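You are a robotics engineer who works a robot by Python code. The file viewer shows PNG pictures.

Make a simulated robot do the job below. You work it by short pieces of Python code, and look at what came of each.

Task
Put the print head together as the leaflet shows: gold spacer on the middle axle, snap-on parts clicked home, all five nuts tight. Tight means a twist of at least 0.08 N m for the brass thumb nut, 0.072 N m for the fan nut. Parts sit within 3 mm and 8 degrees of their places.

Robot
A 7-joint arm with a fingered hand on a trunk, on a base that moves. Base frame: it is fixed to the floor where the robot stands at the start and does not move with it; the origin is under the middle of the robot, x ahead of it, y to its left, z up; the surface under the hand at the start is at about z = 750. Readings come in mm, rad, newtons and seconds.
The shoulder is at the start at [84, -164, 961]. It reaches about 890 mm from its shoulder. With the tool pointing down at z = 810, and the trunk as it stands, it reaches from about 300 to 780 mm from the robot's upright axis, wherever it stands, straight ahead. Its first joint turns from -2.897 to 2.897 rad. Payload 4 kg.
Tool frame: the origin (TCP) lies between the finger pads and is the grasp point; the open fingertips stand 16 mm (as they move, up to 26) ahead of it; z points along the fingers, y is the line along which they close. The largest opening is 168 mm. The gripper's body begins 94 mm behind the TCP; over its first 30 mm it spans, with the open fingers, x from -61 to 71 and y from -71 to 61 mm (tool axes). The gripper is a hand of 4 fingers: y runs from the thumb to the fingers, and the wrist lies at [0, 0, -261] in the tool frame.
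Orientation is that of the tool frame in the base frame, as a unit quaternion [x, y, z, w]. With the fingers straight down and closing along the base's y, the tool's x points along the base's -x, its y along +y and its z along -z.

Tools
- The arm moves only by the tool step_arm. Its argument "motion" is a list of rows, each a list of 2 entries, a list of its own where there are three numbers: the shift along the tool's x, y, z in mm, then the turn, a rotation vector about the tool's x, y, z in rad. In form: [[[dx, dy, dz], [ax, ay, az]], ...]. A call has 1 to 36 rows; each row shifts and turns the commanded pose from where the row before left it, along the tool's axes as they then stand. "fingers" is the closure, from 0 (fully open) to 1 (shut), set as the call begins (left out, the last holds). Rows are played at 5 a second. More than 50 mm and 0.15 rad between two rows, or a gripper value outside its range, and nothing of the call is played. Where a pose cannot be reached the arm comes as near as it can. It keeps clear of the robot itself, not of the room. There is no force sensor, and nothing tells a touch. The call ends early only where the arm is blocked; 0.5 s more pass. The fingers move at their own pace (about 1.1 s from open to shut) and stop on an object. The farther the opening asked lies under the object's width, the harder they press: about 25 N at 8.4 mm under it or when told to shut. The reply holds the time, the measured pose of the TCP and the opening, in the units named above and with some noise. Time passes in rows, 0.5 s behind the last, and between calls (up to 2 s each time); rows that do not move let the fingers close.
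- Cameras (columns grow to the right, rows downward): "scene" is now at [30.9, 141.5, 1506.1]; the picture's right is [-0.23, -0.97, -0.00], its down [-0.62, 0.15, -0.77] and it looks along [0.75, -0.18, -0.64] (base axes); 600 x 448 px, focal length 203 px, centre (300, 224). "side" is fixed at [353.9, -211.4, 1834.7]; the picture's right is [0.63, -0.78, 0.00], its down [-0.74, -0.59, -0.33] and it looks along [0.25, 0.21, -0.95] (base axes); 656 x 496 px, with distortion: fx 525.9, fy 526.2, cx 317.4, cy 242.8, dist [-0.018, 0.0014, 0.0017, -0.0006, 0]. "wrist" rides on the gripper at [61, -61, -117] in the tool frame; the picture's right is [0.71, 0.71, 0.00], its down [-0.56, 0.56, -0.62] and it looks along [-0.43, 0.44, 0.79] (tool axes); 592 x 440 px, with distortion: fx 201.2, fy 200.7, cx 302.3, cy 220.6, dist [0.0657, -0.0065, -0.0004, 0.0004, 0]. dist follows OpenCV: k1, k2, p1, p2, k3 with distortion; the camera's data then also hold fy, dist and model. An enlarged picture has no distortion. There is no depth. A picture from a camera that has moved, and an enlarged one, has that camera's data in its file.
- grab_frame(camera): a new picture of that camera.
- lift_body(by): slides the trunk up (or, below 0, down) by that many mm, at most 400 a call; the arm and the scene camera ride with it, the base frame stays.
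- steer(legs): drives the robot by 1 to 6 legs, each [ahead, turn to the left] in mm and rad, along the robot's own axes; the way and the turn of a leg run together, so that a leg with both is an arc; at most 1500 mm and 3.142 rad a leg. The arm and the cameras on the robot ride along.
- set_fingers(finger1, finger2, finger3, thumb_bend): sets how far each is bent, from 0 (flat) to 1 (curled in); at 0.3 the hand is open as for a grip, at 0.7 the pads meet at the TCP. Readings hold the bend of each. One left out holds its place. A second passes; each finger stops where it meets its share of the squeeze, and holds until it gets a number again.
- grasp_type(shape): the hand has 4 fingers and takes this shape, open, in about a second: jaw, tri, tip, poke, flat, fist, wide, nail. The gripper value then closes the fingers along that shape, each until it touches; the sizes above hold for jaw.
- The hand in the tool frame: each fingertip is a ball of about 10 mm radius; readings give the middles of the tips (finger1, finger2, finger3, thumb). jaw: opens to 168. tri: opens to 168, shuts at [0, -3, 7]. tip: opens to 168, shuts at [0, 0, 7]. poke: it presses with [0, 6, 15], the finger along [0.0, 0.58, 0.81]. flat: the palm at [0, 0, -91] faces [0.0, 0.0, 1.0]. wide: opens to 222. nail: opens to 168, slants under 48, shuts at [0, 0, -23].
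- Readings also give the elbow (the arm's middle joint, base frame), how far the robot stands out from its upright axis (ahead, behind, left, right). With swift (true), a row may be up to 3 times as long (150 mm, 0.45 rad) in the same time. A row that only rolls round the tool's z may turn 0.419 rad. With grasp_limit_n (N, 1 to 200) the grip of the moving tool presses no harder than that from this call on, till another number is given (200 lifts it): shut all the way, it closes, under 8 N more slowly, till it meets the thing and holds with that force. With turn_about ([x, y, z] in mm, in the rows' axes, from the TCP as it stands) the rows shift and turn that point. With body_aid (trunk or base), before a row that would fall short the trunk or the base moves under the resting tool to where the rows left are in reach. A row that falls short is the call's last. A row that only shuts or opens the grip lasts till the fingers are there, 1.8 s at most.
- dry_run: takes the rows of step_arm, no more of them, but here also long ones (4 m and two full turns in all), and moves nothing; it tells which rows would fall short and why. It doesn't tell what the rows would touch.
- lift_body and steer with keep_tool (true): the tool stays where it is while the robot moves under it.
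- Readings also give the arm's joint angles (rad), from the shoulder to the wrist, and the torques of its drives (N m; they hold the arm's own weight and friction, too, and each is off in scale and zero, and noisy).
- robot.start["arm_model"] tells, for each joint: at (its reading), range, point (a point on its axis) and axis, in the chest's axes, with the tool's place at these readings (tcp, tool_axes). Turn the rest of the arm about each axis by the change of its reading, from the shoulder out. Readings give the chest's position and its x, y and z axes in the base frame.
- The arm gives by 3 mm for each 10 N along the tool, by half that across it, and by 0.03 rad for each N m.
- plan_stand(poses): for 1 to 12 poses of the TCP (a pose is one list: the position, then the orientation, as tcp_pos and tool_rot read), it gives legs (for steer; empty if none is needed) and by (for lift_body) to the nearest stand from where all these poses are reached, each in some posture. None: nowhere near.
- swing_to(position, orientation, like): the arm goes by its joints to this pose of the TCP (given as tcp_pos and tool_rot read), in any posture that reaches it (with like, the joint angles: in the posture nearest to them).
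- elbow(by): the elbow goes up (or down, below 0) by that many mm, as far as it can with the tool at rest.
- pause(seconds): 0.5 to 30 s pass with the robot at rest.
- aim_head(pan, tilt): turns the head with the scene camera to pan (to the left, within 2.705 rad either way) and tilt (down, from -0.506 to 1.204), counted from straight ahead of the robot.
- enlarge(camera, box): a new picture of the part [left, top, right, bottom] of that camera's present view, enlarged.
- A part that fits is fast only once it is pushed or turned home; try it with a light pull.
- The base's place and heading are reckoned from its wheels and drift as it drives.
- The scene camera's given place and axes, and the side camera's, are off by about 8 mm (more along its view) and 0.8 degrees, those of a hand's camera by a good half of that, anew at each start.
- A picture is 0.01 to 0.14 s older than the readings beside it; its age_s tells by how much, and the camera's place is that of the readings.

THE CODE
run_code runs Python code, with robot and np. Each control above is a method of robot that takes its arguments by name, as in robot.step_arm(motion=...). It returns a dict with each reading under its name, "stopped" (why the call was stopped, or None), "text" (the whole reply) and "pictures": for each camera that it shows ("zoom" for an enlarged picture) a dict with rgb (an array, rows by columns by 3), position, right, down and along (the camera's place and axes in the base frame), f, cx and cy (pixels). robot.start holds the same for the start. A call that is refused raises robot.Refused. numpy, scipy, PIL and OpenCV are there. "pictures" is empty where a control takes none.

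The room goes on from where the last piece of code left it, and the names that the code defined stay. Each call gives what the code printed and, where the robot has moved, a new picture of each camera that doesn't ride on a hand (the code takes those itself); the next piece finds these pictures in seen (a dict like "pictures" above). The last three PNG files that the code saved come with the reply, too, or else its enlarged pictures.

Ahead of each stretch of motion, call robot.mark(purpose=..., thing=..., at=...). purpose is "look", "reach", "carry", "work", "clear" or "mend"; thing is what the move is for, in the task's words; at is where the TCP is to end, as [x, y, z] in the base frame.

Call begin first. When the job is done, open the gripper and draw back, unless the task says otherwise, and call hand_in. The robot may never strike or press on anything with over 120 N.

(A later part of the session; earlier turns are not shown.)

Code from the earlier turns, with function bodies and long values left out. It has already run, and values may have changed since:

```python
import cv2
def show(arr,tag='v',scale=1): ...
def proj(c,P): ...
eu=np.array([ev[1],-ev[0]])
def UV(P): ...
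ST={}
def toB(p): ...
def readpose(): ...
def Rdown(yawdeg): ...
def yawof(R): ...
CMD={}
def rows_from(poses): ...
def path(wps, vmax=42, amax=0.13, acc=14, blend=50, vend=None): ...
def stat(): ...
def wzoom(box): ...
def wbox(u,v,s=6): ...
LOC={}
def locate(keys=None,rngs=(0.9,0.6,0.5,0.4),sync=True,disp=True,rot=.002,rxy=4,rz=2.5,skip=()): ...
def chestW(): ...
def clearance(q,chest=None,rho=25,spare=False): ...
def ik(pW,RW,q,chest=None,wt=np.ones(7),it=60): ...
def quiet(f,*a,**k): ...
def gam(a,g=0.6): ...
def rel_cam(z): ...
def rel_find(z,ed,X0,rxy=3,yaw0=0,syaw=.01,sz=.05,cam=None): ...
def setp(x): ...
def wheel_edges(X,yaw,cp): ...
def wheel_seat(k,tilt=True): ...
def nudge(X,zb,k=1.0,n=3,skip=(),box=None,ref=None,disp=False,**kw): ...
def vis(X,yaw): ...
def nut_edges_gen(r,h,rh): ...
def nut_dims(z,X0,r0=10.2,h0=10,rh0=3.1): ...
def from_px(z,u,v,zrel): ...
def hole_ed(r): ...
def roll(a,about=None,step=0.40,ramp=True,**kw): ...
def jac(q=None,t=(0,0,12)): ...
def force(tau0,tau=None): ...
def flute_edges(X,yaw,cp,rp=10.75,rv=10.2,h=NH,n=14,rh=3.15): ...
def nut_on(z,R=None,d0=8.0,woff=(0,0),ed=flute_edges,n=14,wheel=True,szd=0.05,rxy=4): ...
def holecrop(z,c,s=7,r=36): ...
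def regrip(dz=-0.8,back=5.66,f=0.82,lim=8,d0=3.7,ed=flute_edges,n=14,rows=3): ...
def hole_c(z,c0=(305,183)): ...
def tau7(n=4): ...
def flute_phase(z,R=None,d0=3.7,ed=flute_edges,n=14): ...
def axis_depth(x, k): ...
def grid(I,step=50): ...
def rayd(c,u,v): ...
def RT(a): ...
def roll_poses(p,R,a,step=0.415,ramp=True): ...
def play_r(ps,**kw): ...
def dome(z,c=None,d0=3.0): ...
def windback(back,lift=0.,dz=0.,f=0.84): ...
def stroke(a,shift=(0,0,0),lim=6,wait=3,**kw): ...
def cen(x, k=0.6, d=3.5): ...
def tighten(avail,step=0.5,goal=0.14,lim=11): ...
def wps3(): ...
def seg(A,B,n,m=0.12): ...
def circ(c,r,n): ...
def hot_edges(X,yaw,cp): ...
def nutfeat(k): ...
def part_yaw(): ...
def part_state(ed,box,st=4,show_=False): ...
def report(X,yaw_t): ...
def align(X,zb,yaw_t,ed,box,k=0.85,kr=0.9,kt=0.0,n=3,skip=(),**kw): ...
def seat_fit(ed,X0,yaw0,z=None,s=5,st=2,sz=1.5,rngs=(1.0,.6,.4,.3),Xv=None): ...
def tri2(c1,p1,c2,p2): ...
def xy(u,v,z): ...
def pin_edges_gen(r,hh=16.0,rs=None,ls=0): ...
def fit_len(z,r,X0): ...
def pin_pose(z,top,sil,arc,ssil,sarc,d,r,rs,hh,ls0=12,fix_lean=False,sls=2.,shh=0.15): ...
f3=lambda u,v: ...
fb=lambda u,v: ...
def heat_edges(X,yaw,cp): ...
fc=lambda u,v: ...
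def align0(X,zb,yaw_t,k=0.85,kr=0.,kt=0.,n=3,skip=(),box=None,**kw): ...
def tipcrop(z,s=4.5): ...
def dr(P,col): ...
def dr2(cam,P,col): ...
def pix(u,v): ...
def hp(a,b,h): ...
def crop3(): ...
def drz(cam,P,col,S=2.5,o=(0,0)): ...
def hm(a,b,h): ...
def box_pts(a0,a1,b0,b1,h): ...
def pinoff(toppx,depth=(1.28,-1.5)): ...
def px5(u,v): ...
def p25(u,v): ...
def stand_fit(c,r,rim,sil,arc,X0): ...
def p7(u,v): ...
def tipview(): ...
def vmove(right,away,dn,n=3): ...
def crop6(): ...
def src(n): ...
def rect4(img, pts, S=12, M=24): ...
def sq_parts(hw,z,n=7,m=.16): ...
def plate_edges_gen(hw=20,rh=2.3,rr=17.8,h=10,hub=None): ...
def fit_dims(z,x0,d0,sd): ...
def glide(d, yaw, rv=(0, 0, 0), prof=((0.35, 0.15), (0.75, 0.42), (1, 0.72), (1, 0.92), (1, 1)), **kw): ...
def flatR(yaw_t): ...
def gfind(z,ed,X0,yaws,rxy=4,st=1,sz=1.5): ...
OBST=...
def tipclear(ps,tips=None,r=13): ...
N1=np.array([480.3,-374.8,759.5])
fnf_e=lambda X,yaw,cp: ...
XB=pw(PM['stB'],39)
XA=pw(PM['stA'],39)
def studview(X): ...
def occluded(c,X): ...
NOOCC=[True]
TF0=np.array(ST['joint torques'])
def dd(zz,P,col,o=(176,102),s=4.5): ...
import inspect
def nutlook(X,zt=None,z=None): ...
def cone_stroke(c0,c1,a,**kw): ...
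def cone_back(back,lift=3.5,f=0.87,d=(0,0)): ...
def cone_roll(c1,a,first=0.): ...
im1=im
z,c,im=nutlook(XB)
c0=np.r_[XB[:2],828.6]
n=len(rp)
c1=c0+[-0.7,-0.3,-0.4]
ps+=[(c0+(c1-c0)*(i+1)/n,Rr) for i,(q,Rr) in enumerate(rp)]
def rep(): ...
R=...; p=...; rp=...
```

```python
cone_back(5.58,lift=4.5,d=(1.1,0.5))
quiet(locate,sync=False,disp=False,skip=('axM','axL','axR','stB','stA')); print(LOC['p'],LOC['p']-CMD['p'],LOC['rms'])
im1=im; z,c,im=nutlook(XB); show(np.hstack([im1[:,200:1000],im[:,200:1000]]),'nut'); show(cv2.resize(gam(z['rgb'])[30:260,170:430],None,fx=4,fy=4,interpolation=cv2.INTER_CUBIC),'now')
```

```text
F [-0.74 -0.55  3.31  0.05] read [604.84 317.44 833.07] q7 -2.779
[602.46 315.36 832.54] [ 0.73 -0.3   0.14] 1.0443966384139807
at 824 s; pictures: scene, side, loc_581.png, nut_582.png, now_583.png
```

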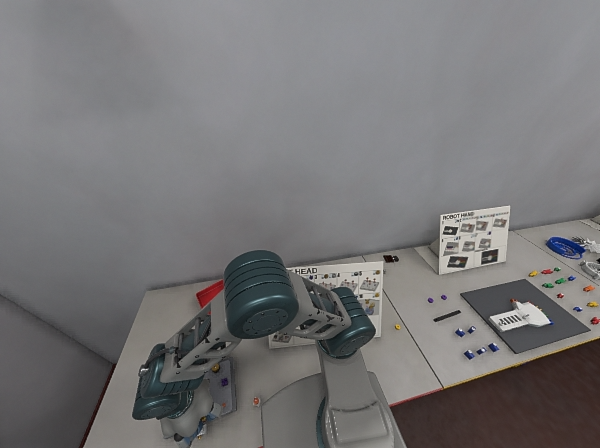

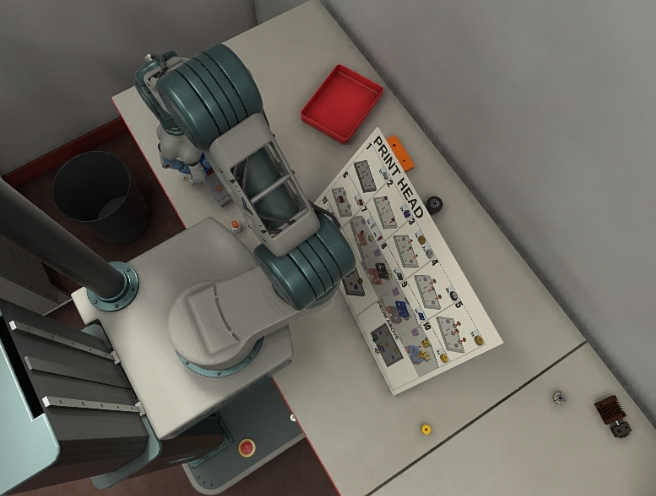

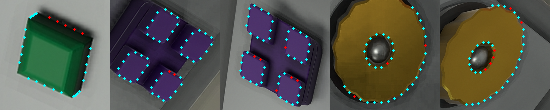

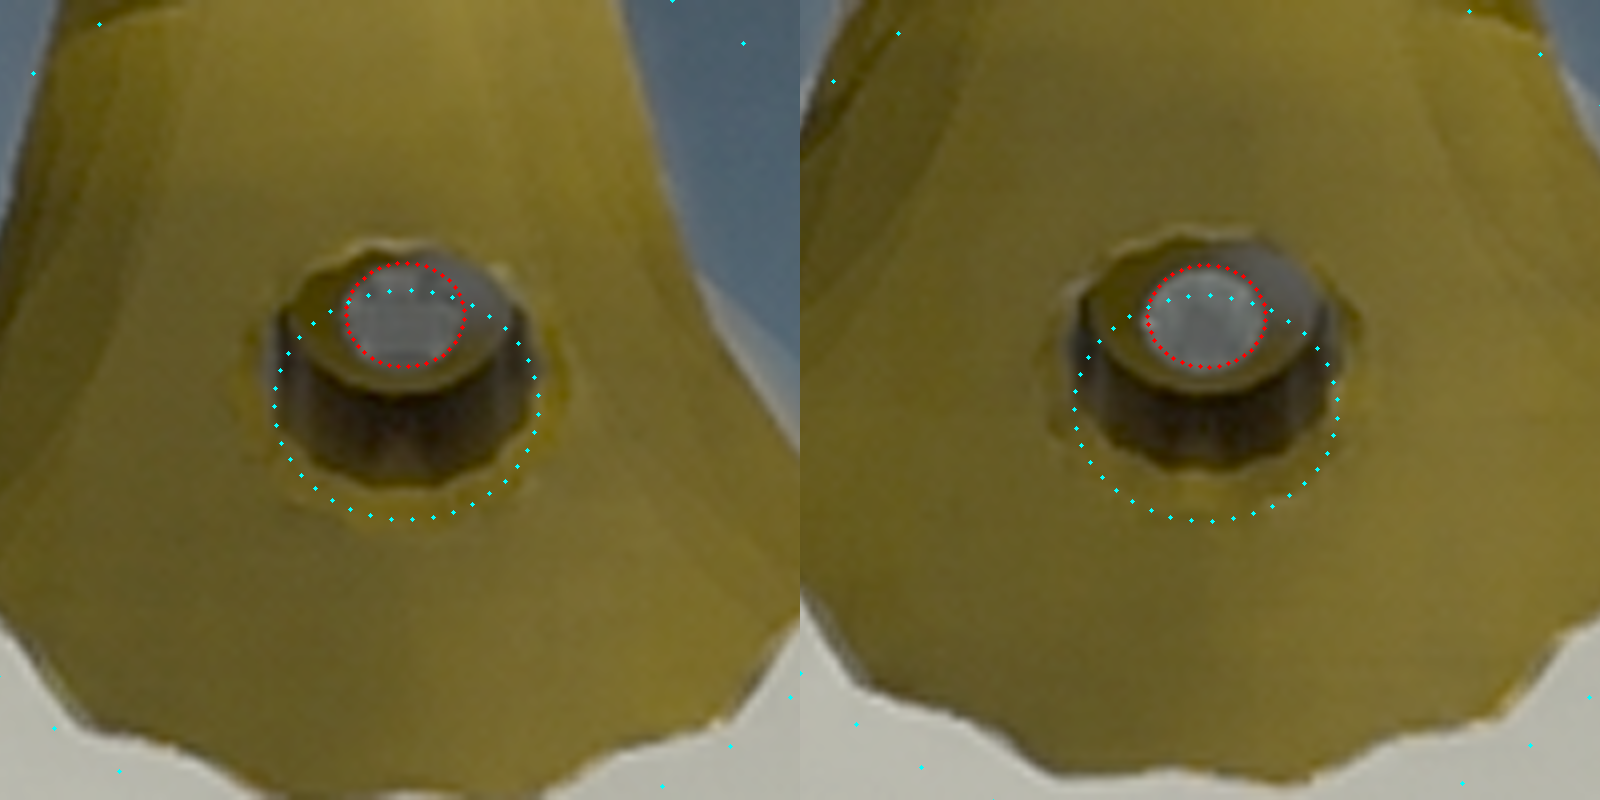

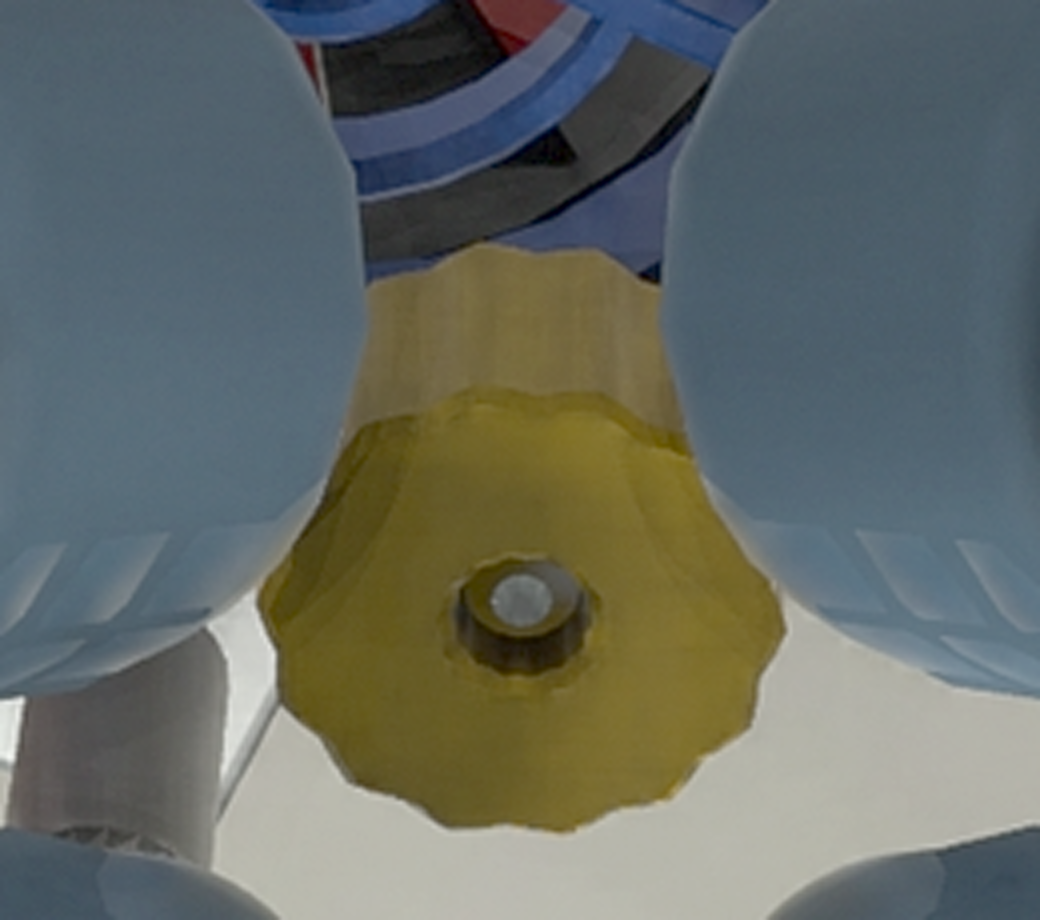

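```python
CMD['p']=LOC['p'].copy(); TFb=list(ST['joint torques'])
p,R=CMD['p'].copy(),CMD['R'].copy(); c0=np.r_[XB[:2],825.3]
ps=[(np.r_[c0[:2],p[2]],R),(np.r_[c0[:2],p[2]*.7+c0[2]*.3],R),(np.r_[c0[:2],p[2]*.3+c0[2]*.7],R),(c0,R)]+roll_poses(c0,R,0.5,step=0.26,ramp=False)
play_r(ps,fingers=1.0,grasp_limit_n=25)
def rep(T=None): print('yaw',round(yawof(CMD['R']),1),'F',force(T or TFb).round(2),'J7',ST['joint torques'][6],'q7',ST['joint angles'][6],'read',readpose()[0],'tips',ST['fingertips'])
rep()
for k in range(8):
    if ST['joint torques'][6]>0.095: break
    p,R=CMD['p'].copy(),CMD['R'].copy(); rp=roll_poses(p,R,0.6,step=0.31,ramp=False)
    play_r([(p+np.array([-.12,-.06,-.06])*(i+1)/len(rp),Rr) for i,(q,Rr) in enumerate(rp)]); rep()
```

```text
yaw -152.3 F [-0.86 -3.5  13.35 -0.02] J7 0.05 q7 -2.278 read [603.14 315.74 831.57] tips [[10.4, 0.0, 6.6], [0.1, 8.9, 6.4], [-9.6, -0.4, 7.4], [0.3, -8.5, 7.1]]
yaw 173.3 F [ 0.99 -4.31 15.38  0.01] J7 0.08 q7 -1.679 read [603.14 315.84 831.47] tips [[10.4, 0.0, 6.6], [-0.3, 8.1, 6.2], [-9.6, -0.4, 7.4], [0.3, -8.5, 7.1]]
yaw 139.0 F [ 0.02 -2.78 11.55  0.02] J7 0.09 q7 -1.084 read [603.24 315.64 831.47] tips [[10.4, 0.0, 6.6], [-0.3, 8.1, 6.2], [-9.6, -0.4, 7.4], [0.3, -8.5, 7.1]]
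yaw 104.6 F [ 1.09 -1.92 13.02  0.03] J7 0.1 q7 -0.492 read [603.14 315.34 831.37] tips [[10.4, 0.0, 6.6], [-0.3, 8.1, 6.2], [-9.6, -0.4, 7.4], [0.3, -8.5, 7.1]]
at 829 s; pictures: scene, side
```

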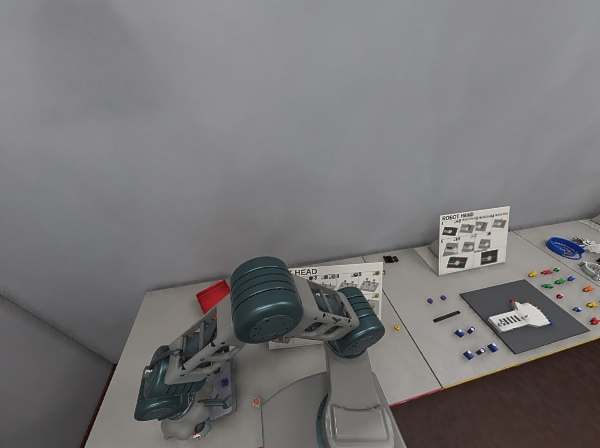

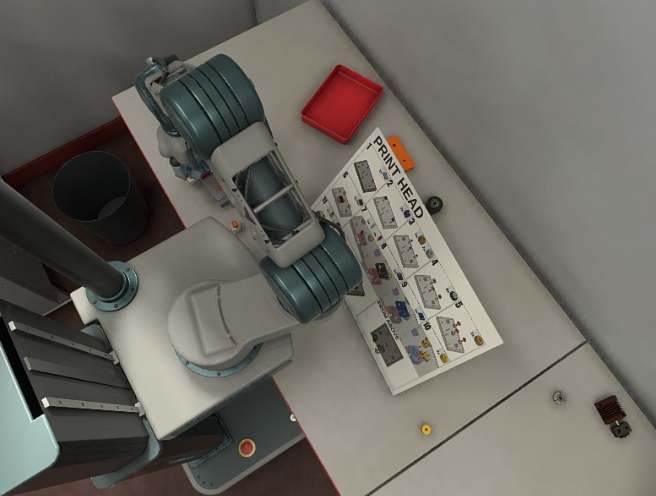

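```python
print(tau7(3))
p,R=CMD['p'].copy(),CMD['R'].copy(); c=p-[0,0,3.8]
play_r([(p-[0,0,1.9],R),(c,R)]+roll_poses(c,R,0.3,step=0.16,ramp=False)); rep(); print(tau7(3))
```

```text
(np.float64(0.06666666666666667), [0.1, 0.05, 0.05])
yaw 87.4 F [ 2.76 -3.78 20.4   0.02] J7 0.09 q7 -0.188 read [603.14 315.44 831.27] tips [[10.4, 0.0, 6.6], [-0.3, 8.1, 6.2], [-9.6, -0.4, 7.4], [0.3, -8.5, 7.1]]
(np.float64(0.07666666666666666), [0.09, 0.08, 0.06])
at 832 s; pictures: scene, side
```

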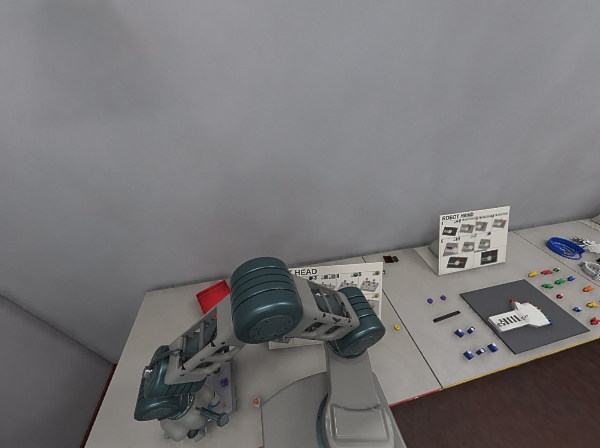

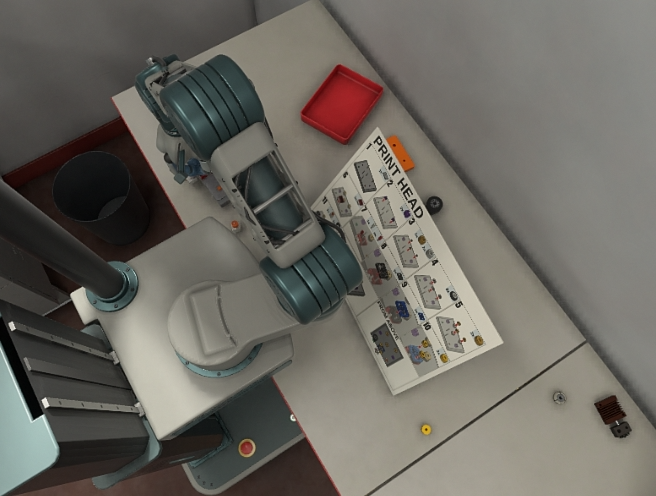

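```python
for k in range(6):
    a=min(0.5,2.80-ST['joint angles'][6])
    if a<0.1: break
    p,R=CMD['p'].copy(),CMD['R'].copy(); rp=roll_poses(p,R,a,step=0.26,ramp=False)
    play_r([(p+np.array([-.1,-.02,-.05])*(i+1)/len(rp),Rr) for i,(q,Rr) in enumerate(rp)]); rep()
    if ST['joint torques'][6]>0.115: break
```

```text
yaw 58.8 F [ 1.21 -2.78 19.46  0.04] J7 0.11 q7 0.307 read [602.94 315.34 831.17] tips [[8.5, 0.4, 7.0], [-0.3, 8.1, 6.2], [-9.6, -0.4, 7.4], [0.3, -8.5, 7.1]]
yaw 30.1 F [-0.45 -4.7  21.57  0.08] J7 0.15 q7 0.801 read [602.74 315.94 831.17] tips [[8.5, 0.4, 7.0], [-0.3, 8.1, 6.2], [-8.7, 0.2, 6.8], [0.3, -8.5, 7.1]]
at 834 s; pictures: scene, side
```

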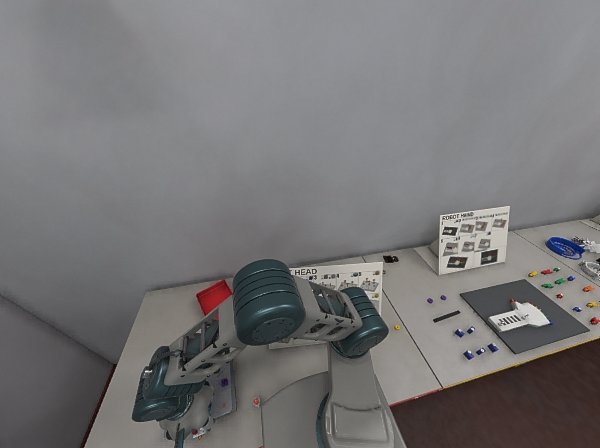

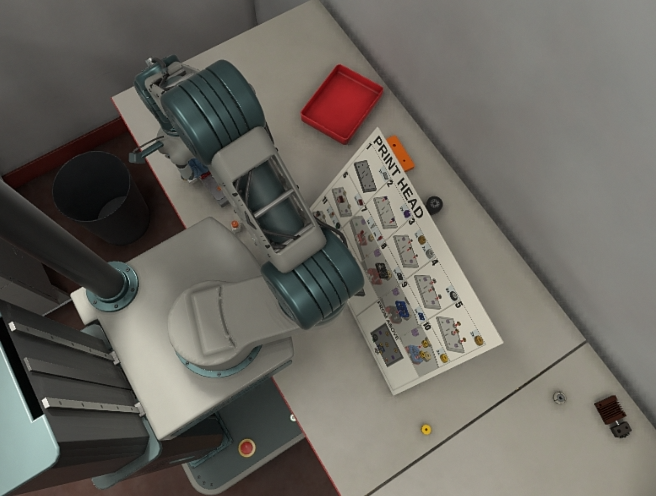

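```python
print(tau7(4))
p,R=CMD['p'].copy(),CMD['R'].copy()
play_r(roll_poses(p,R,0.2,step=0.11,ramp=False)); rep(); print(tau7(4))
```

```text
(np.float64(0.1275), [0.15, 0.13, 0.12, 0.11])
yaw 18.7 F [-0.9  -2.64 18.48  0.05] J7 0.12 q7 1.0 read [604.14 317.14 831.07] tips [[8.5, 0.4, 7.0], [-0.2, 9.9, 6.9], [-8.7, 0.2, 6.8], [0.2, -8.6, 7.0]]
(np.float64(0.1325), [0.12, 0.15, 0.13, 0.13])
at 838 s; pictures: scene, side
```

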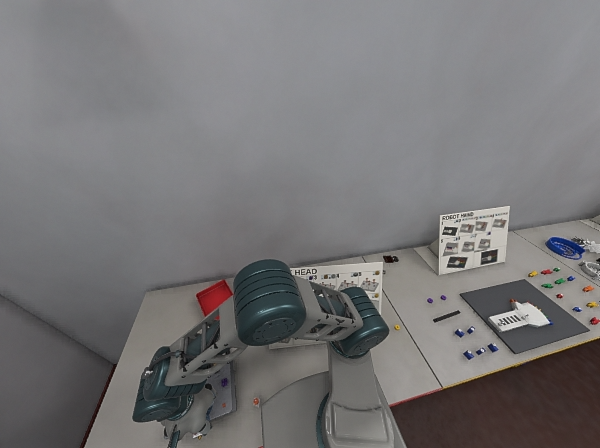

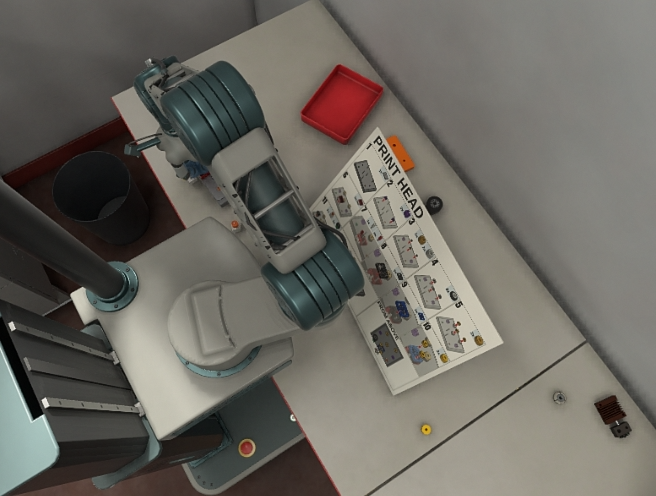

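```python
p,R=CMD['p'].copy(),CMD['R'].copy(); print(p)
play_r([(p+[0,0,5],R),(p+[0,0,9.5],R)])
p=CMD['p'].copy()
play_r([(p,R),(p-[0,0,1.5],R),(p-[0,0,3.0],R)],fingers=0.885); stat()
NOOCC[0]=True
locate(keys=['nutR','heat','pegO','nutM'],sync=False)
NOOCC[0]=False
z,c,im=nutlook(XB,zt=813.8); show(im,'nut'); show(gam(z['rgb']),'now')
```

```text
[601.16 315.45 821.22]
t 840.1 read-cmd [ 3.88 -0.01  2.15] [-0.27 -0.06  0.07] cmd [601.16 315.45 827.72] 18.7 w 19.0 tips [-0.8, 18.6, 6.8] [-0.6, -18.5, 7.2] 
 q [0.283, -1.951, 0.672, 1.761, 0.003, 0.712, 1.005] tau [-0.44, 0.05, -13.14, -4.29, -0.02, -0.06, 0.03] chest z 1101.7
sight [602.65 316.4  829.21] yaw 18.63 tilt [ 0.18 -0.16] | -cmd [1.49 0.95 1.49] -0.02 | -read [-2.39  0.96 -0.66] 
   fix [-1.86  0.62  1.77  0.    0.   -0.17] sd [0.24 0.33 0.41] {'nutR': 36, 'heat': 36} rms 1.14
at 840 s; pictures: scene, side, loc_584.png, nut_585.png, now_586.png
```

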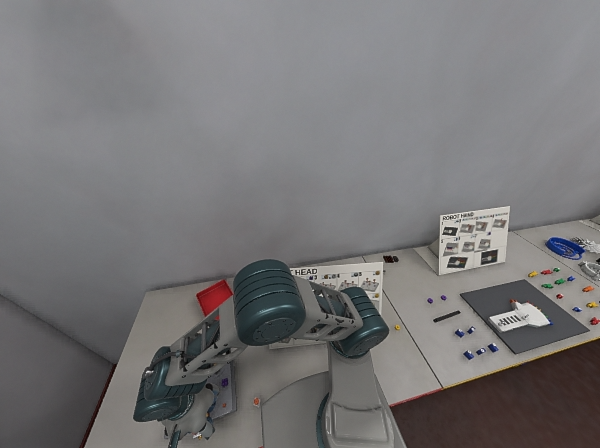

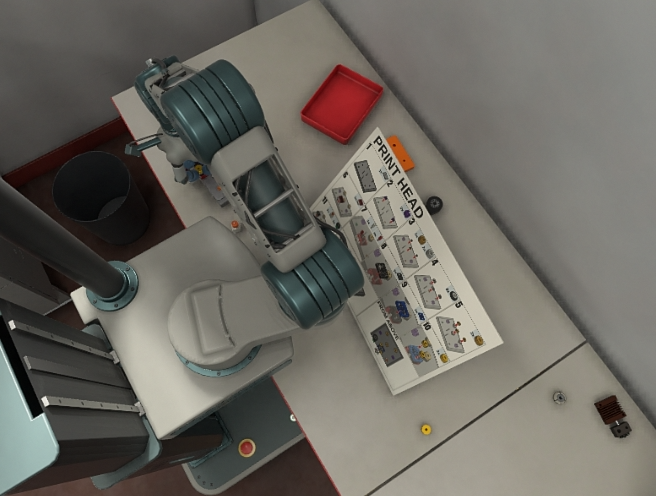

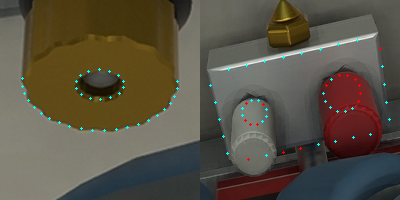

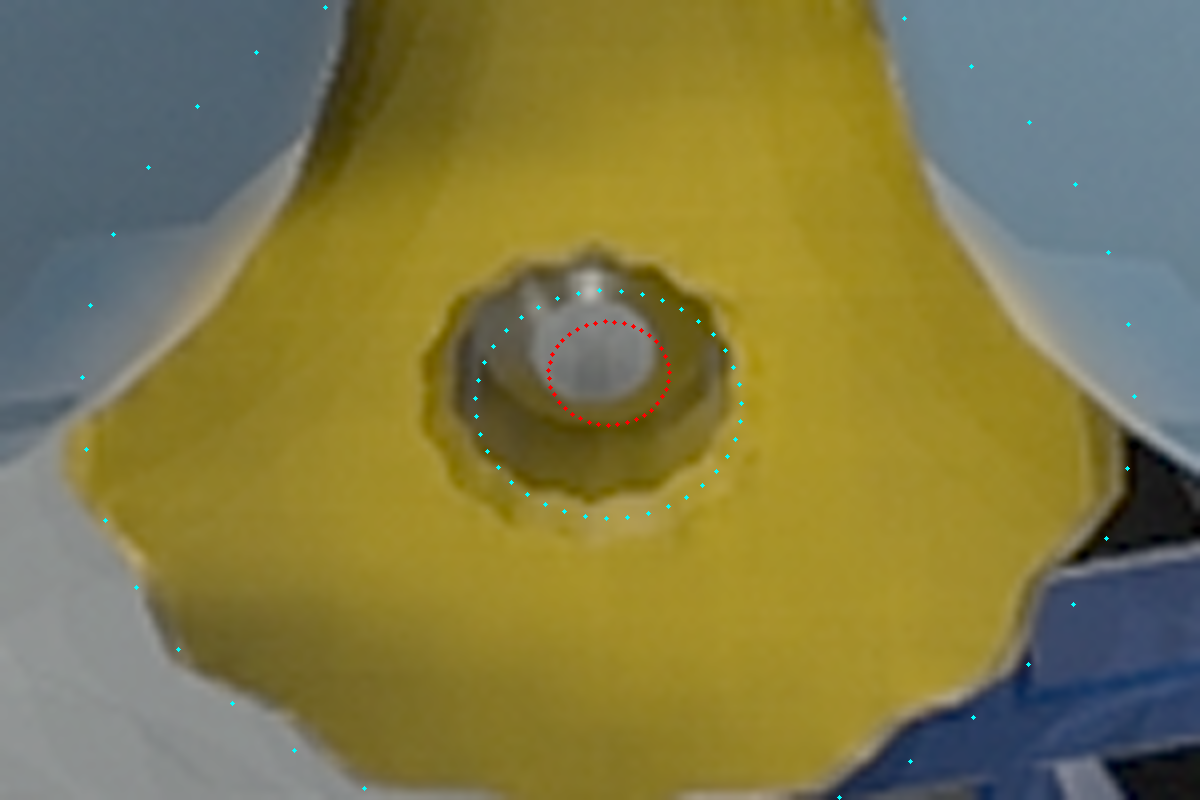

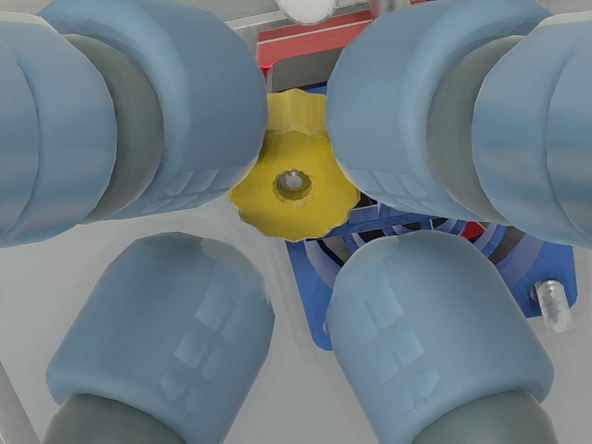

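```python
TFb=list(ST['joint torques']); p,R=CMD['p'].copy(),CMD['R'].copy(); d=np.array([-1.2,-0.8,0])
play_r([(p+d*.6-[0,0,1.5],R),(p+d-[0,0,3.8],R),(p+d-[0,0,5.8],R),(p+d-[0,0,7.0],R)]); rep()
z=wzoom(wbox(300,205,6)); show(gam(z['rgb']),'now')
x,im=rel_find(z,hole_ed(2.25),[0,0,-9.0],rxy=2.5)
```

```text
yaw 18.7 F [ 0.   -0.08 -0.49 -0.02] J7 0.01 q7 1.009 read [602.74 316.35 822.27] tips [[18.6, 0.1, 7.1], [-0.8, 18.6, 6.8], [-19.7, 0.0, 6.6], [-0.6, -18.5, 7.2]]
rel [ 0.64 -0.75 -9.    0.  ] along tool [-0.92  0.37  9.  ] n 28 rms 0.8
at 841 s; pictures: scene, side, now_587.png
```

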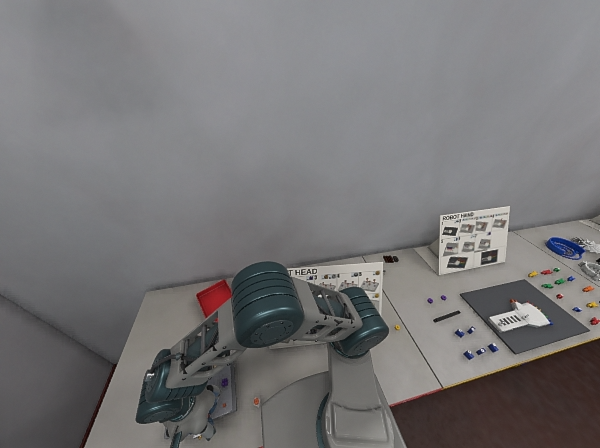

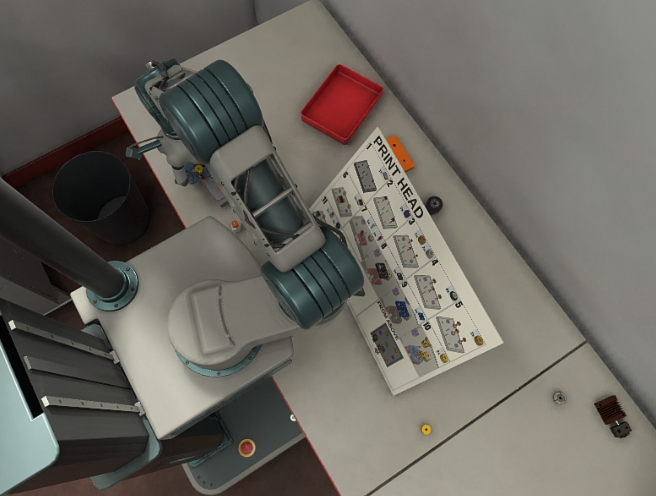

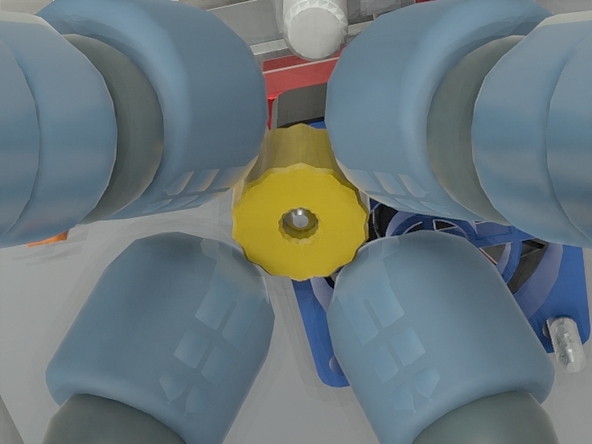

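```python
p,R=CMD['p'].copy(),CMD['R'].copy()
play_r([(p,R),(p-[0,0,.3],R),(p-[0,0,.5],R)]+[(p-[0,0,.5],R@RT(0.04))],fingers=1.0,grasp_limit_n=15); rep(); zs=[wzoom(wbox(300,215,6))]
for k in range(5):
    p,R=CMD['p'].copy(),CMD['R'].copy(); play_r([(p,R@RT(0.06))]); t=tau7(3)[0]-0.03; rep(); print('twist',round(t,3)); zs.append(wzoom(wbox(300,215,6)))
    if t>0.145 or min(np.hypot(t_[0],t_[1]) for t_ in ST['fingertips'])<12.8: break
show(np.hstack([cv2.resize(gam(q['rgb'])[80:290,200:400],None,fx=1.6,fy=1.6,interpolation=cv2.INTER_CUBIC) for q in zs]),'now')
```

```text
yaw 16.4 F [ 1.72 -0.01 11.26  0.09] J7 0.12 q7 1.045 read [604.14 317.24 825.77] tips [[8.4, -0.3, 2.3], [-0.1, 9.1, 3.3], [-11.1, -0.1, 4.0], [0.0, -10.4, 4.1]]
yaw 12.9 F [ 2.7   1.48 10.54  0.12] J7 0.15 q7 1.1 read [604.24 317.34 825.77] tips [[8.4, -0.3, 2.3], [-0.1, 9.1, 3.3], [-11.1, -0.1, 4.0], [0.0, -10.4, 4.1]]
twist 0.123
at 844 s; pictures: scene, side, now_588.png
```

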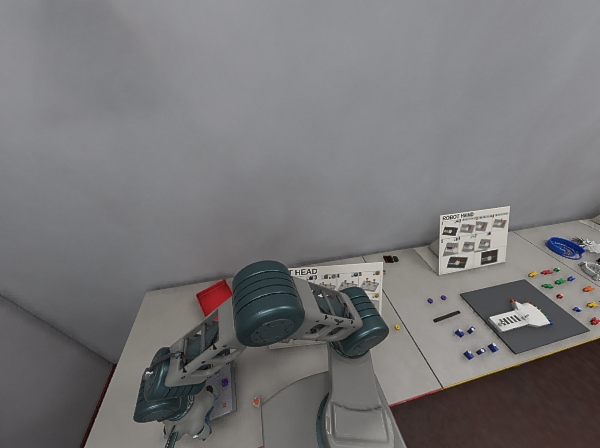

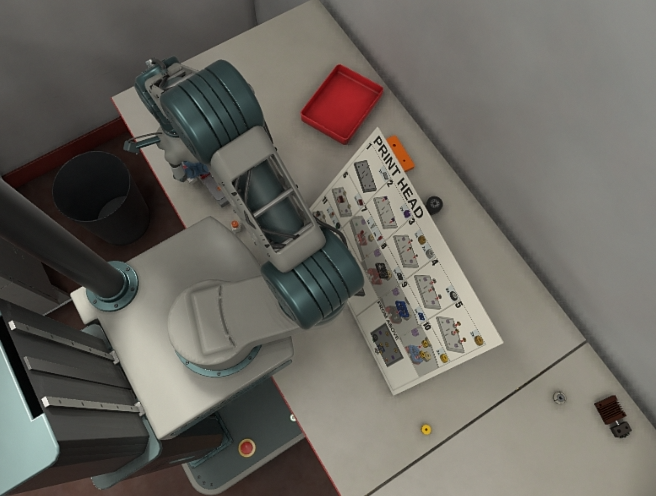

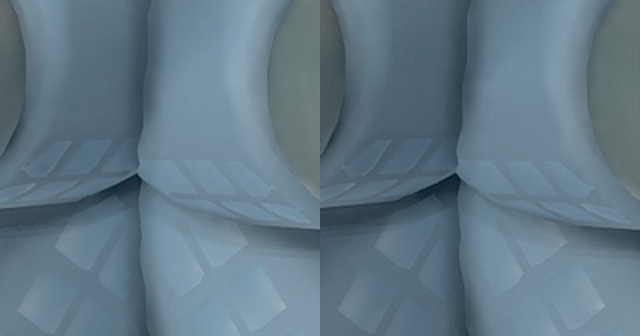

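```python
p,R=CMD['p'].copy(),CMD['R'].copy()
play_r([(p-[0,0,1.3],R),(p-[0,0,2.6],R@RT(0.03)),(p-[0,0,2.6],R@RT(0.08))]); t=tau7(4)[0]-0.03; rep(); print('twist',round(t,3))
for k in range(2):
    if t>0.15: break
    p,R=CMD['p'].copy(),CMD['R'].copy(); play_r([(p,R@RT(0.08))]); t=tau7(4)[0]-0.03; rep(); print('twist',round(t,3))
```

```text
yaw 8.3 F [ 1.18 -1.29 17.88  0.12] J7 0.15 q7 1.178 read [604.44 317.44 825.77] tips [[8.4, -0.3, 2.3], [-0.1, 9.1, 3.3], [-11.1, -0.1, 4.0], [0.0, -10.4, 4.1]]
twist 0.13
yaw 3.8 F [ 2.58  0.53 17.34  0.13] J7 0.16 q7 1.258 read [604.54 316.74 826.67] tips [[8.4, -0.3, 2.3], [-0.1, 9.1, 3.3], [-11.1, -0.1, 4.0], [0.0, -10.4, 4.1]]
twist 0.132
yaw -0.8 F [ 4.11 -0.56 17.65  0.11] J7 0.14 q7 1.34 read [604.74 316.74 826.67] tips [[8.4, -0.3, 2.3], [-0.1, 9.1, 3.3], [-11.1, -0.1, 4.0], [0.0, -10.4, 4.1]]
twist 0.125
at 851 s; pictures: scene, side
```

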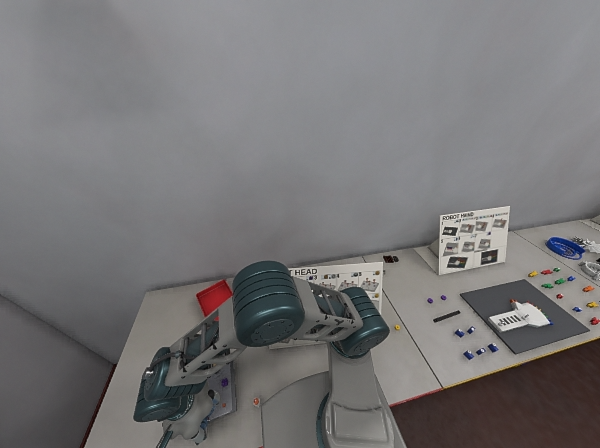

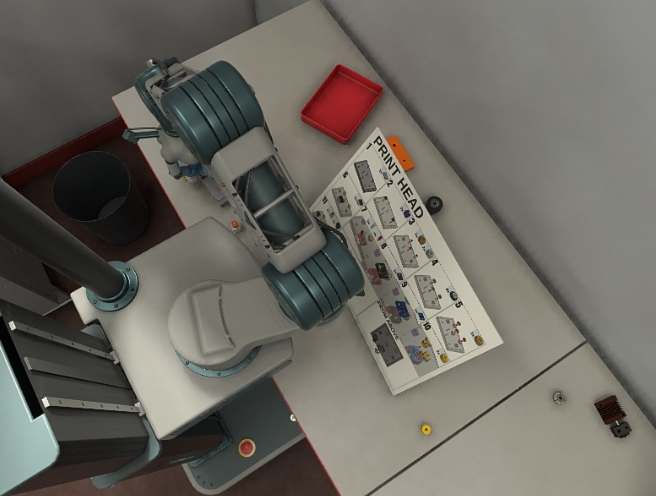

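```python
zpre=z; Rpre=Rdown(18.7)
robot.mark(purpose='clear',thing='first fan nut',at=list(toB(np.r_[XB[:2],842.])))
p,R=CMD['p'].copy(),CMD['R'].copy()
play_r([(p+[0,0,6],R),(p+[0,0,14],R)])
p=CMD['p'].copy(); play_r([(p+[0,0,3],R),(p+[0,0,7],R),(p+[0,0,9],R)],fingers=0.80,grasp_limit_n=25); stat()
z=wzoom(wbox(300,190,6)); show(gam(z['rgb']),'now'); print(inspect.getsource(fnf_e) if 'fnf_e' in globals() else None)
```

```text
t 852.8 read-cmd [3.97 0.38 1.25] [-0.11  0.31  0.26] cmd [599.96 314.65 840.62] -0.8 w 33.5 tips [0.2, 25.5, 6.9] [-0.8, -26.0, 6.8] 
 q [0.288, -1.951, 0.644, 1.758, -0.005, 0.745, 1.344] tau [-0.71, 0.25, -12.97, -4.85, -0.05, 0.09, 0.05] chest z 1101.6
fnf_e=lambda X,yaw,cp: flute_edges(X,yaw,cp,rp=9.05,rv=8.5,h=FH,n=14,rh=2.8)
at 853 s; pictures: scene, side, now_589.png
```

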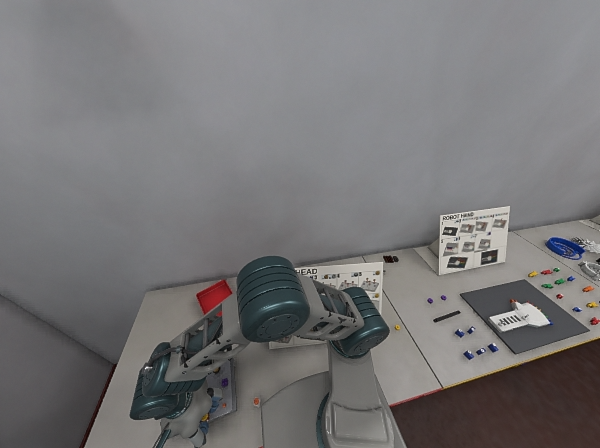

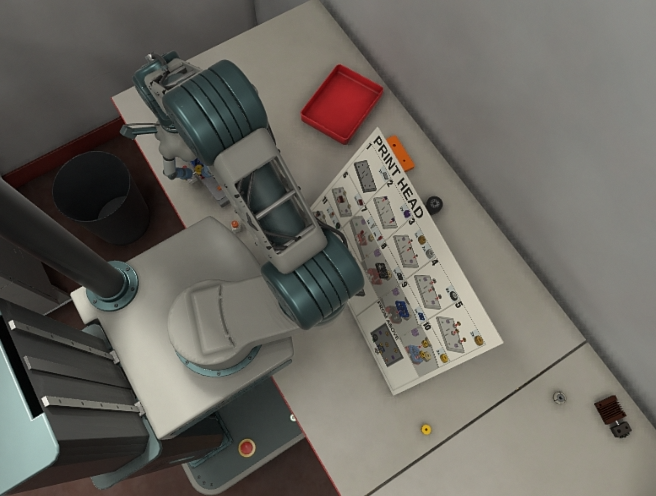

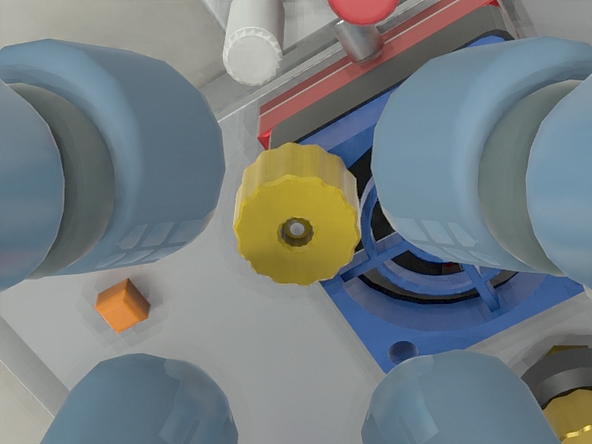

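```python
def flute_phase(z,R,depth,c0=(0,0)):
    old=CMD['R']; CMD['R']=R; c=rel_cam(z); 
    x,im=quiet(rel_find,z,hole_ed(2.25),[c0[0],c0[1],-depth],rxy=3); CMD['R']=old
    X=x[:3]; rgb=z['rgb'].astype(float); yel=(rgb[...,0]+rgb[...,1])/2-rgb[...,2]
    d=(c['position']-X)[:2]; a0=np.arctan2(d[1],d[0])+np.pi; th=a0+np.linspace(-1.45,1.45,200); rr=np.linspace(7.3,10.3,61); out=[]
    from scipy.ndimage import map_coordinates
    for t in th:
        uv=proj(c,X+np.c_[rr*np.cos(t),rr*np.sin(t),0*rr]); v=map_coordinates(yel,[uv[:,1],uv[:,0]],order=1); g=np.gradient(v); out.append(rr[np.argmin(g)])
    out=np.array(out); A=np.c_[np.ones(200),np.cos(th),np.sin(th),np.cos(14*th),np.sin(14*th)]; k=np.linalg.lstsq(A,out,rcond=None)[0]
    ph=np.degrees(np.arctan2(k[4],k[3]))/14; print('x',X.round(2),'r',k[0].round(2),'amp',np.hypot(k[3],k[4]).round(2),'phase',round(ph,2),'res',np.std(out-A@k).round(2)); return ph
flute_phase(zpre,Rpre,7.8); flute_phase(z,CMD['R'],27.5)
```

```text
x [-0.07 -0.4  -7.8 ] r 8.6 amp 0.21 phase -1.31 res 0.09
x [ -1.08  -0.2  -27.5 ] r 8.8 amp 0.2 phase -12.55 res 0.06
at 853 s; pictures: none, as the robot has not moved
```

```python
import linecache,re
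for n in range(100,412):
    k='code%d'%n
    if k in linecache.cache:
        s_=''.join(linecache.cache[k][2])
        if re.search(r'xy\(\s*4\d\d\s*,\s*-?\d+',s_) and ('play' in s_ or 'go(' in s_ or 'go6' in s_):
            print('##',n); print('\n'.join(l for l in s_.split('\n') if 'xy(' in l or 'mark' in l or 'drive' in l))
print(UV(CMD['p']),UV(XA),OBST)
```

```text
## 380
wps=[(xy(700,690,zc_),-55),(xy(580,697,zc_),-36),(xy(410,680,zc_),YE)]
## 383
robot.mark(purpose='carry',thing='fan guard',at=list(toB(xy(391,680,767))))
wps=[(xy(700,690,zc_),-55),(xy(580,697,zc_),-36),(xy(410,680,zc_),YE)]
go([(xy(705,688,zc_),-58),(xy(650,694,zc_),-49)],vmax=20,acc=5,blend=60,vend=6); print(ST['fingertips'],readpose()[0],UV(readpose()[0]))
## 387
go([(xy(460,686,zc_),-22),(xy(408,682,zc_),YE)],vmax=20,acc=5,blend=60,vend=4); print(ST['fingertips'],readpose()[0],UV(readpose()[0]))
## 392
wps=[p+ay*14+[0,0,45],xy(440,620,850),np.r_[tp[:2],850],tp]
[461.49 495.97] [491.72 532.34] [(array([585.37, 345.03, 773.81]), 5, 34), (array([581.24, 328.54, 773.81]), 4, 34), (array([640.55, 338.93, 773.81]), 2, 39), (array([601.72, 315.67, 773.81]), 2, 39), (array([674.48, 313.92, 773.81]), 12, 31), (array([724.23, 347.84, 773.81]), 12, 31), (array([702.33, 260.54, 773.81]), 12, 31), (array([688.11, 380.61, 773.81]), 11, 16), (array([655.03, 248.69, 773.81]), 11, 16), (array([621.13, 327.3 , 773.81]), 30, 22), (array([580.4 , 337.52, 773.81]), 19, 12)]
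at 853 s; pictures: none, as the robot has not moved
```

```python
print({k:ST[k] for k in ST if 'stand' in k or 'out' in k or 'ahead' in k}, ST['robot x, y, heading'], UV(ST['chest position']), ST['chest position'])
q0=np.array(ST['joint angles']); C0=(CMD['p'].copy(),CMD['R'].copy())
# option a
wps=[(np.r_[CMD['p'][:2]+[10,-5],900],-5),(np.array([735,215,1066.]),-20),(xy(690,-60,1075),-50),(xy(590,-200,1040),-65),(xy(577,-198,815),-65)]
ps=path(wps,vmax=46,acc=14,blend=70,vend=6,amax=0.145); print(len(ps)); q=q0
for p_,R_ in ps+[(np.r_[N1[:2],767],Rdown(-65))]:
    q,e=ik(p_,R_,q); print(UV(p_).round(0),round(p_[2]),round(yawof(R_)),round(e),clearance(q,None,25),q.round(2))
print(robot.dry_run(motion=rows_from(ps[:36]))['text'])
# option b
cp,cR=chestW(); chB=(cp-133*np.r_[eu,0],cR)
CMD['p']=CMD['p']-133*np.r_[eu,0]+[0,0,30]
wps=[(xy(440,330,880),-20),(xy(470,140,880),-40),(xy(470,-80,870),-60),(xy(540,-200,850),-65),(xy(577,-198,815),-65)]
ps=path(wps,vmax=46,acc=14,blend=70,vend=6,amax=0.145); print(len(ps)); q=q0
for p_,R_ in ps+[(np.r_[N1[:2],767],Rdown(-65))]:
    q,e=ik(p_,R_,q,chB); print(UV(p_).round(0),round(p_[2]),round(yawof(R_)),round(e),clearance(q,chB,25),q.round(2))
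CMD['p'],CMD['R']=C0
```

```text
{'stands out': [281.0, 260.0, 430.0, 267.0], "joints allow a turn about the tool's z of": [1.745, -4.363]} [317.4, 42.4, -0.336] [283.78 145.24] [315.9, 42.8, 1101.6]
29
[464. 496.] 854 -2 207 [277. 417. 131. 364.] [-2.3   1.69 -0.73  2.57 -1.47  0.51  3.  ]
[470. 495.] 881 -4 205 [280. 414. 147. 382.] [-2.25  1.66 -0.57  2.57 -1.47  0.64  3.  ]
[490. 489.] 916 -6 201 [273. 394. 141. 372.] [-2.15  1.59 -0.46  2.57 -1.47  0.68  3.  ]
[517. 480.] 950 -9 202 [261. 366. 123. 350.] [-2.01  1.5  -0.39  2.57 -1.47  0.68  3.  ]
[547. 471.] 982 -12 235 [265. 338. 124. 329.] [-1.92  1.5  -0.29  2.36 -1.47  0.6   3.  ]
[576. 462.] 1015 -15 429 [319. 289. 369. 234.] [-2.07  1.85  0.23  0.5  -1.42 -0.11  2.91]
[604. 444.] 1045 -19 464 [316. 284. 369. 240.] [-2.21  1.92  0.02  0.54 -1.39  0.01  2.91]
[624. 410.] 1063 -22 457 [310. 280. 372. 245.] [-2.18  1.92  0.03  0.55 -1.39  0.04  2.92]
[633. 366.] 1067 -25 442 [298. 266. 375. 244.] [-2.12  1.92  0.06  0.56 -1.38  0.05  2.91]
[639. 322.] 1068 -27 423 [283. 250. 376. 244.] [-2.03  1.92  0.09  0.57 -1.38  0.04  2.9 ]
[645. 278.] 1069 -30 400 [270. 236. 376. 248.] [-1.92  1.92  0.13  0.59 -1.37  0.03  2.89]
[651. 233.] 1070 -33 389 [266. 176. 355. 181.] [-1.7   1.78  0.2   0.26 -1.47 -0.21  3.  ]
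[657. 189.] 1071 -35 374 [250. 146. 332. 153.] [-1.63  1.81  0.16  0.26 -1.47 -0.34  3.  ]
[663. 145.] 1071 -38 358 [221. 117. 286. 102.] [-1.58  1.9   0.06  0.37 -1.47 -0.6   2.93]
[668. 100.] 1072 -41 334 [243.  97. 282.  75.] [-1.39  1.79  0.21  0.03 -1.47 -0.85  3.  ]
[674.  56.] 1073 -43 311 [232.  81. 267.  75.] [-1.27  1.81  0.17  0.03 -1.47 -0.92  3.  ]
[680.  12.] 1074 -46 293 [230.  82. 255.  87.] [-1.15  1.82  0.16  0.03 -1.47 -1.    3.  ]
[682. -33.] 1073 -49 284 [227.  81. 240. 101.] [-1.02  1.83  0.15  0.03 -1.47 -1.09  3.  ]
[672. -76.] 1069 -52 266 [232.  96. 243. 138.] [-0.91  1.83  0.17  0.03 -1.47 -1.1   3.  ]
[ 651. -115.] 1061 -56 284 [281. 194. 302. 201.] [-0.74  1.71  0.4   0.03 -1.47 -1.14  3.  ]
[ 625. -150.] 1052 -60 299 [287. 217. 320. 238.] [-0.61  1.67  0.42  0.03 -1.47 -1.16  3.  ]
[ 602. -182.] 1031 -63 313 [280. 216. 320. 255.] [-0.57  1.77  0.38  0.03 -1.47 -1.27  3.  ]
[ 588. -198.] 993 -65 314 [203. 114. 190. 149.] [-0.97  2.36  0.04  0.03 -1.47 -1.71  3.  ]
[ 585. -199.] 948 -65 218 [104. 255. 249. 444.] [-0.1   1.43 -0.44  2.12 -1.47  0.15  3.  ]
[ 582. -199.] 904 -65 212 [ 59. 254. 216. 450.] [-0.08  1.41 -0.63  2.38 -1.47  0.21  3.  ]
[ 580. -198.] 865 -65 211 [ 25. 255. 195. 453.] [-0.08  1.42 -0.78  2.55 -1.47  0.22  3.  ]
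[ 578. -198.] 838 -65 210 [  7. 253. 189. 444.] [-0.1   1.45 -0.86  2.57 -1.47  0.18  3.  ]
[ 577. -198.] 821 -65 209 [ -1. 252. 186. 439.] [-0.12  1.46 -0.91  2.57 -1.47  0.14  3.  ]
[ 577. -198.] 815 -65 209 [ -4. 252. 186. 437.] [-0.13  1.47 -0.93  2.57 -1.47  0.13  3.  ]
[ 577. -194.] 767 -65 220 [-21. 252. 178. 420.] [-0.19  1.51 -1.07  2.57 -1.47  0.01  3.  ]
every row is in reach
fingertips at the last pose, as now bent (base frame): [[507.0, -363.0, 812.0], [495.0, -398.0, 812.0], [460.0, -385.0, 812.0], [473.0, -351.0, 812.0]]
21
[336. 485.] 871 -2 195 [387. 549. 251. 504.] [-2.28  1.67 -0.66  2.57 -1.47  0.56  3.  ]
[351. 462.] 873 -5 179 [386. 533. 266. 522.] [-2.22  1.68 -0.56  2.57 -1.47  0.7   3.  ]
[374. 429.] 874 -9 156 [375. 506. 261. 519.] [-2.16  1.69 -0.54  2.57 -1.47  0.73  3.  ]
[398. 392.] 876 -13 133 [341. 474. 249. 507.] [-2.08  1.7  -0.55  2.57 -1.47  0.73  3.  ]
[421. 354.] 878 -17 118 [302. 440. 237. 495.] [-1.98  1.7  -0.56  2.57 -1.47  0.73  3.  ]
[438. 313.] 879 -22 116 [263. 407. 226. 485.] [-1.89  1.71 -0.58  2.57 -1.47  0.72  3.  ]
[449. 270.] 880 -26 116 [222. 376. 217. 474.] [-1.79  1.72 -0.59  2.57 -1.47  0.72  3.  ]
[456. 226.] 880 -31 115 [181. 347. 210. 460.] [-1.68  1.72 -0.61  2.57 -1.47  0.71  3.  ]
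[463. 182.] 880 -35 115 [134. 312. 205. 448.] [-1.53  1.75 -0.62  2.57 -1.47  0.71  2.9 ]
[467. 138.] 879 -40 116 [108. 287. 202. 442.] [-1.35  1.73 -0.62  2.57 -1.47  0.71  2.83]
[470.  94.] 878 -44 119 [ 93. 276. 202. 441.] [-1.14  1.64 -0.62  2.57 -1.47  0.7   2.83]
[470.  50.] 876 -48 119 [ 86. 276. 209. 448.] [-0.94  1.55 -0.63  2.57 -1.47  0.67  2.88]
[470.   5.] 874 -52 118 [ 84. 284. 215. 462.] [-0.75  1.48 -0.65  2.57 -1.47  0.62  2.98]
[472. -39.] 872 -56 148 [ 87. 296. 226. 485.] [-0.59  1.49 -0.67  2.57 -1.47  0.55  3.  ]
[480. -82.] 868 -59 167 [ 90. 314. 243. 509.] [-0.45  1.5  -0.7   2.57 -1.47  0.45  3.  ]
[ 496. -123.] 863 -62 193 [ 95. 334. 261. 528.] [-0.34  1.49 -0.76  2.57 -1.47  0.32  3.  ]
[ 518. -161.] 856 -63 229 [ 98. 329. 295. 488.] [-0.38  1.59 -0.72  2.17 -1.47 -0.    3.  ]
[ 541. -190.] 845 -65 505 [ 48.  86. -18.  74.] [-1.42  2.36 -0.68  0.33 -1.47 -2.01  3.  ]
[ 561. -199.] 830 -65 364 [ 67. 198. 122. 282.] [-0.87  2.36 -0.61  0.05 -1.47 -2.01  3.  ]
[ 573. -198.] 819 -65 356 [ 75. 216. 144. 302.] [-0.82  2.36 -0.62  0.03 -1.47 -2.01  3.  ]
[ 577. -198.] 815 -65 356 [ 76. 218. 148. 304.] [-0.79  2.33 -0.63  0.03 -1.47 -2.01  3.  ]
[ 577. -194.] 767 -65 361 [ 63. 231. 148. 320.] [-0.7   2.24 -0.77  0.03 -1.47 -2.01  3.  ]
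at 853 s; pictures: scene, side
```

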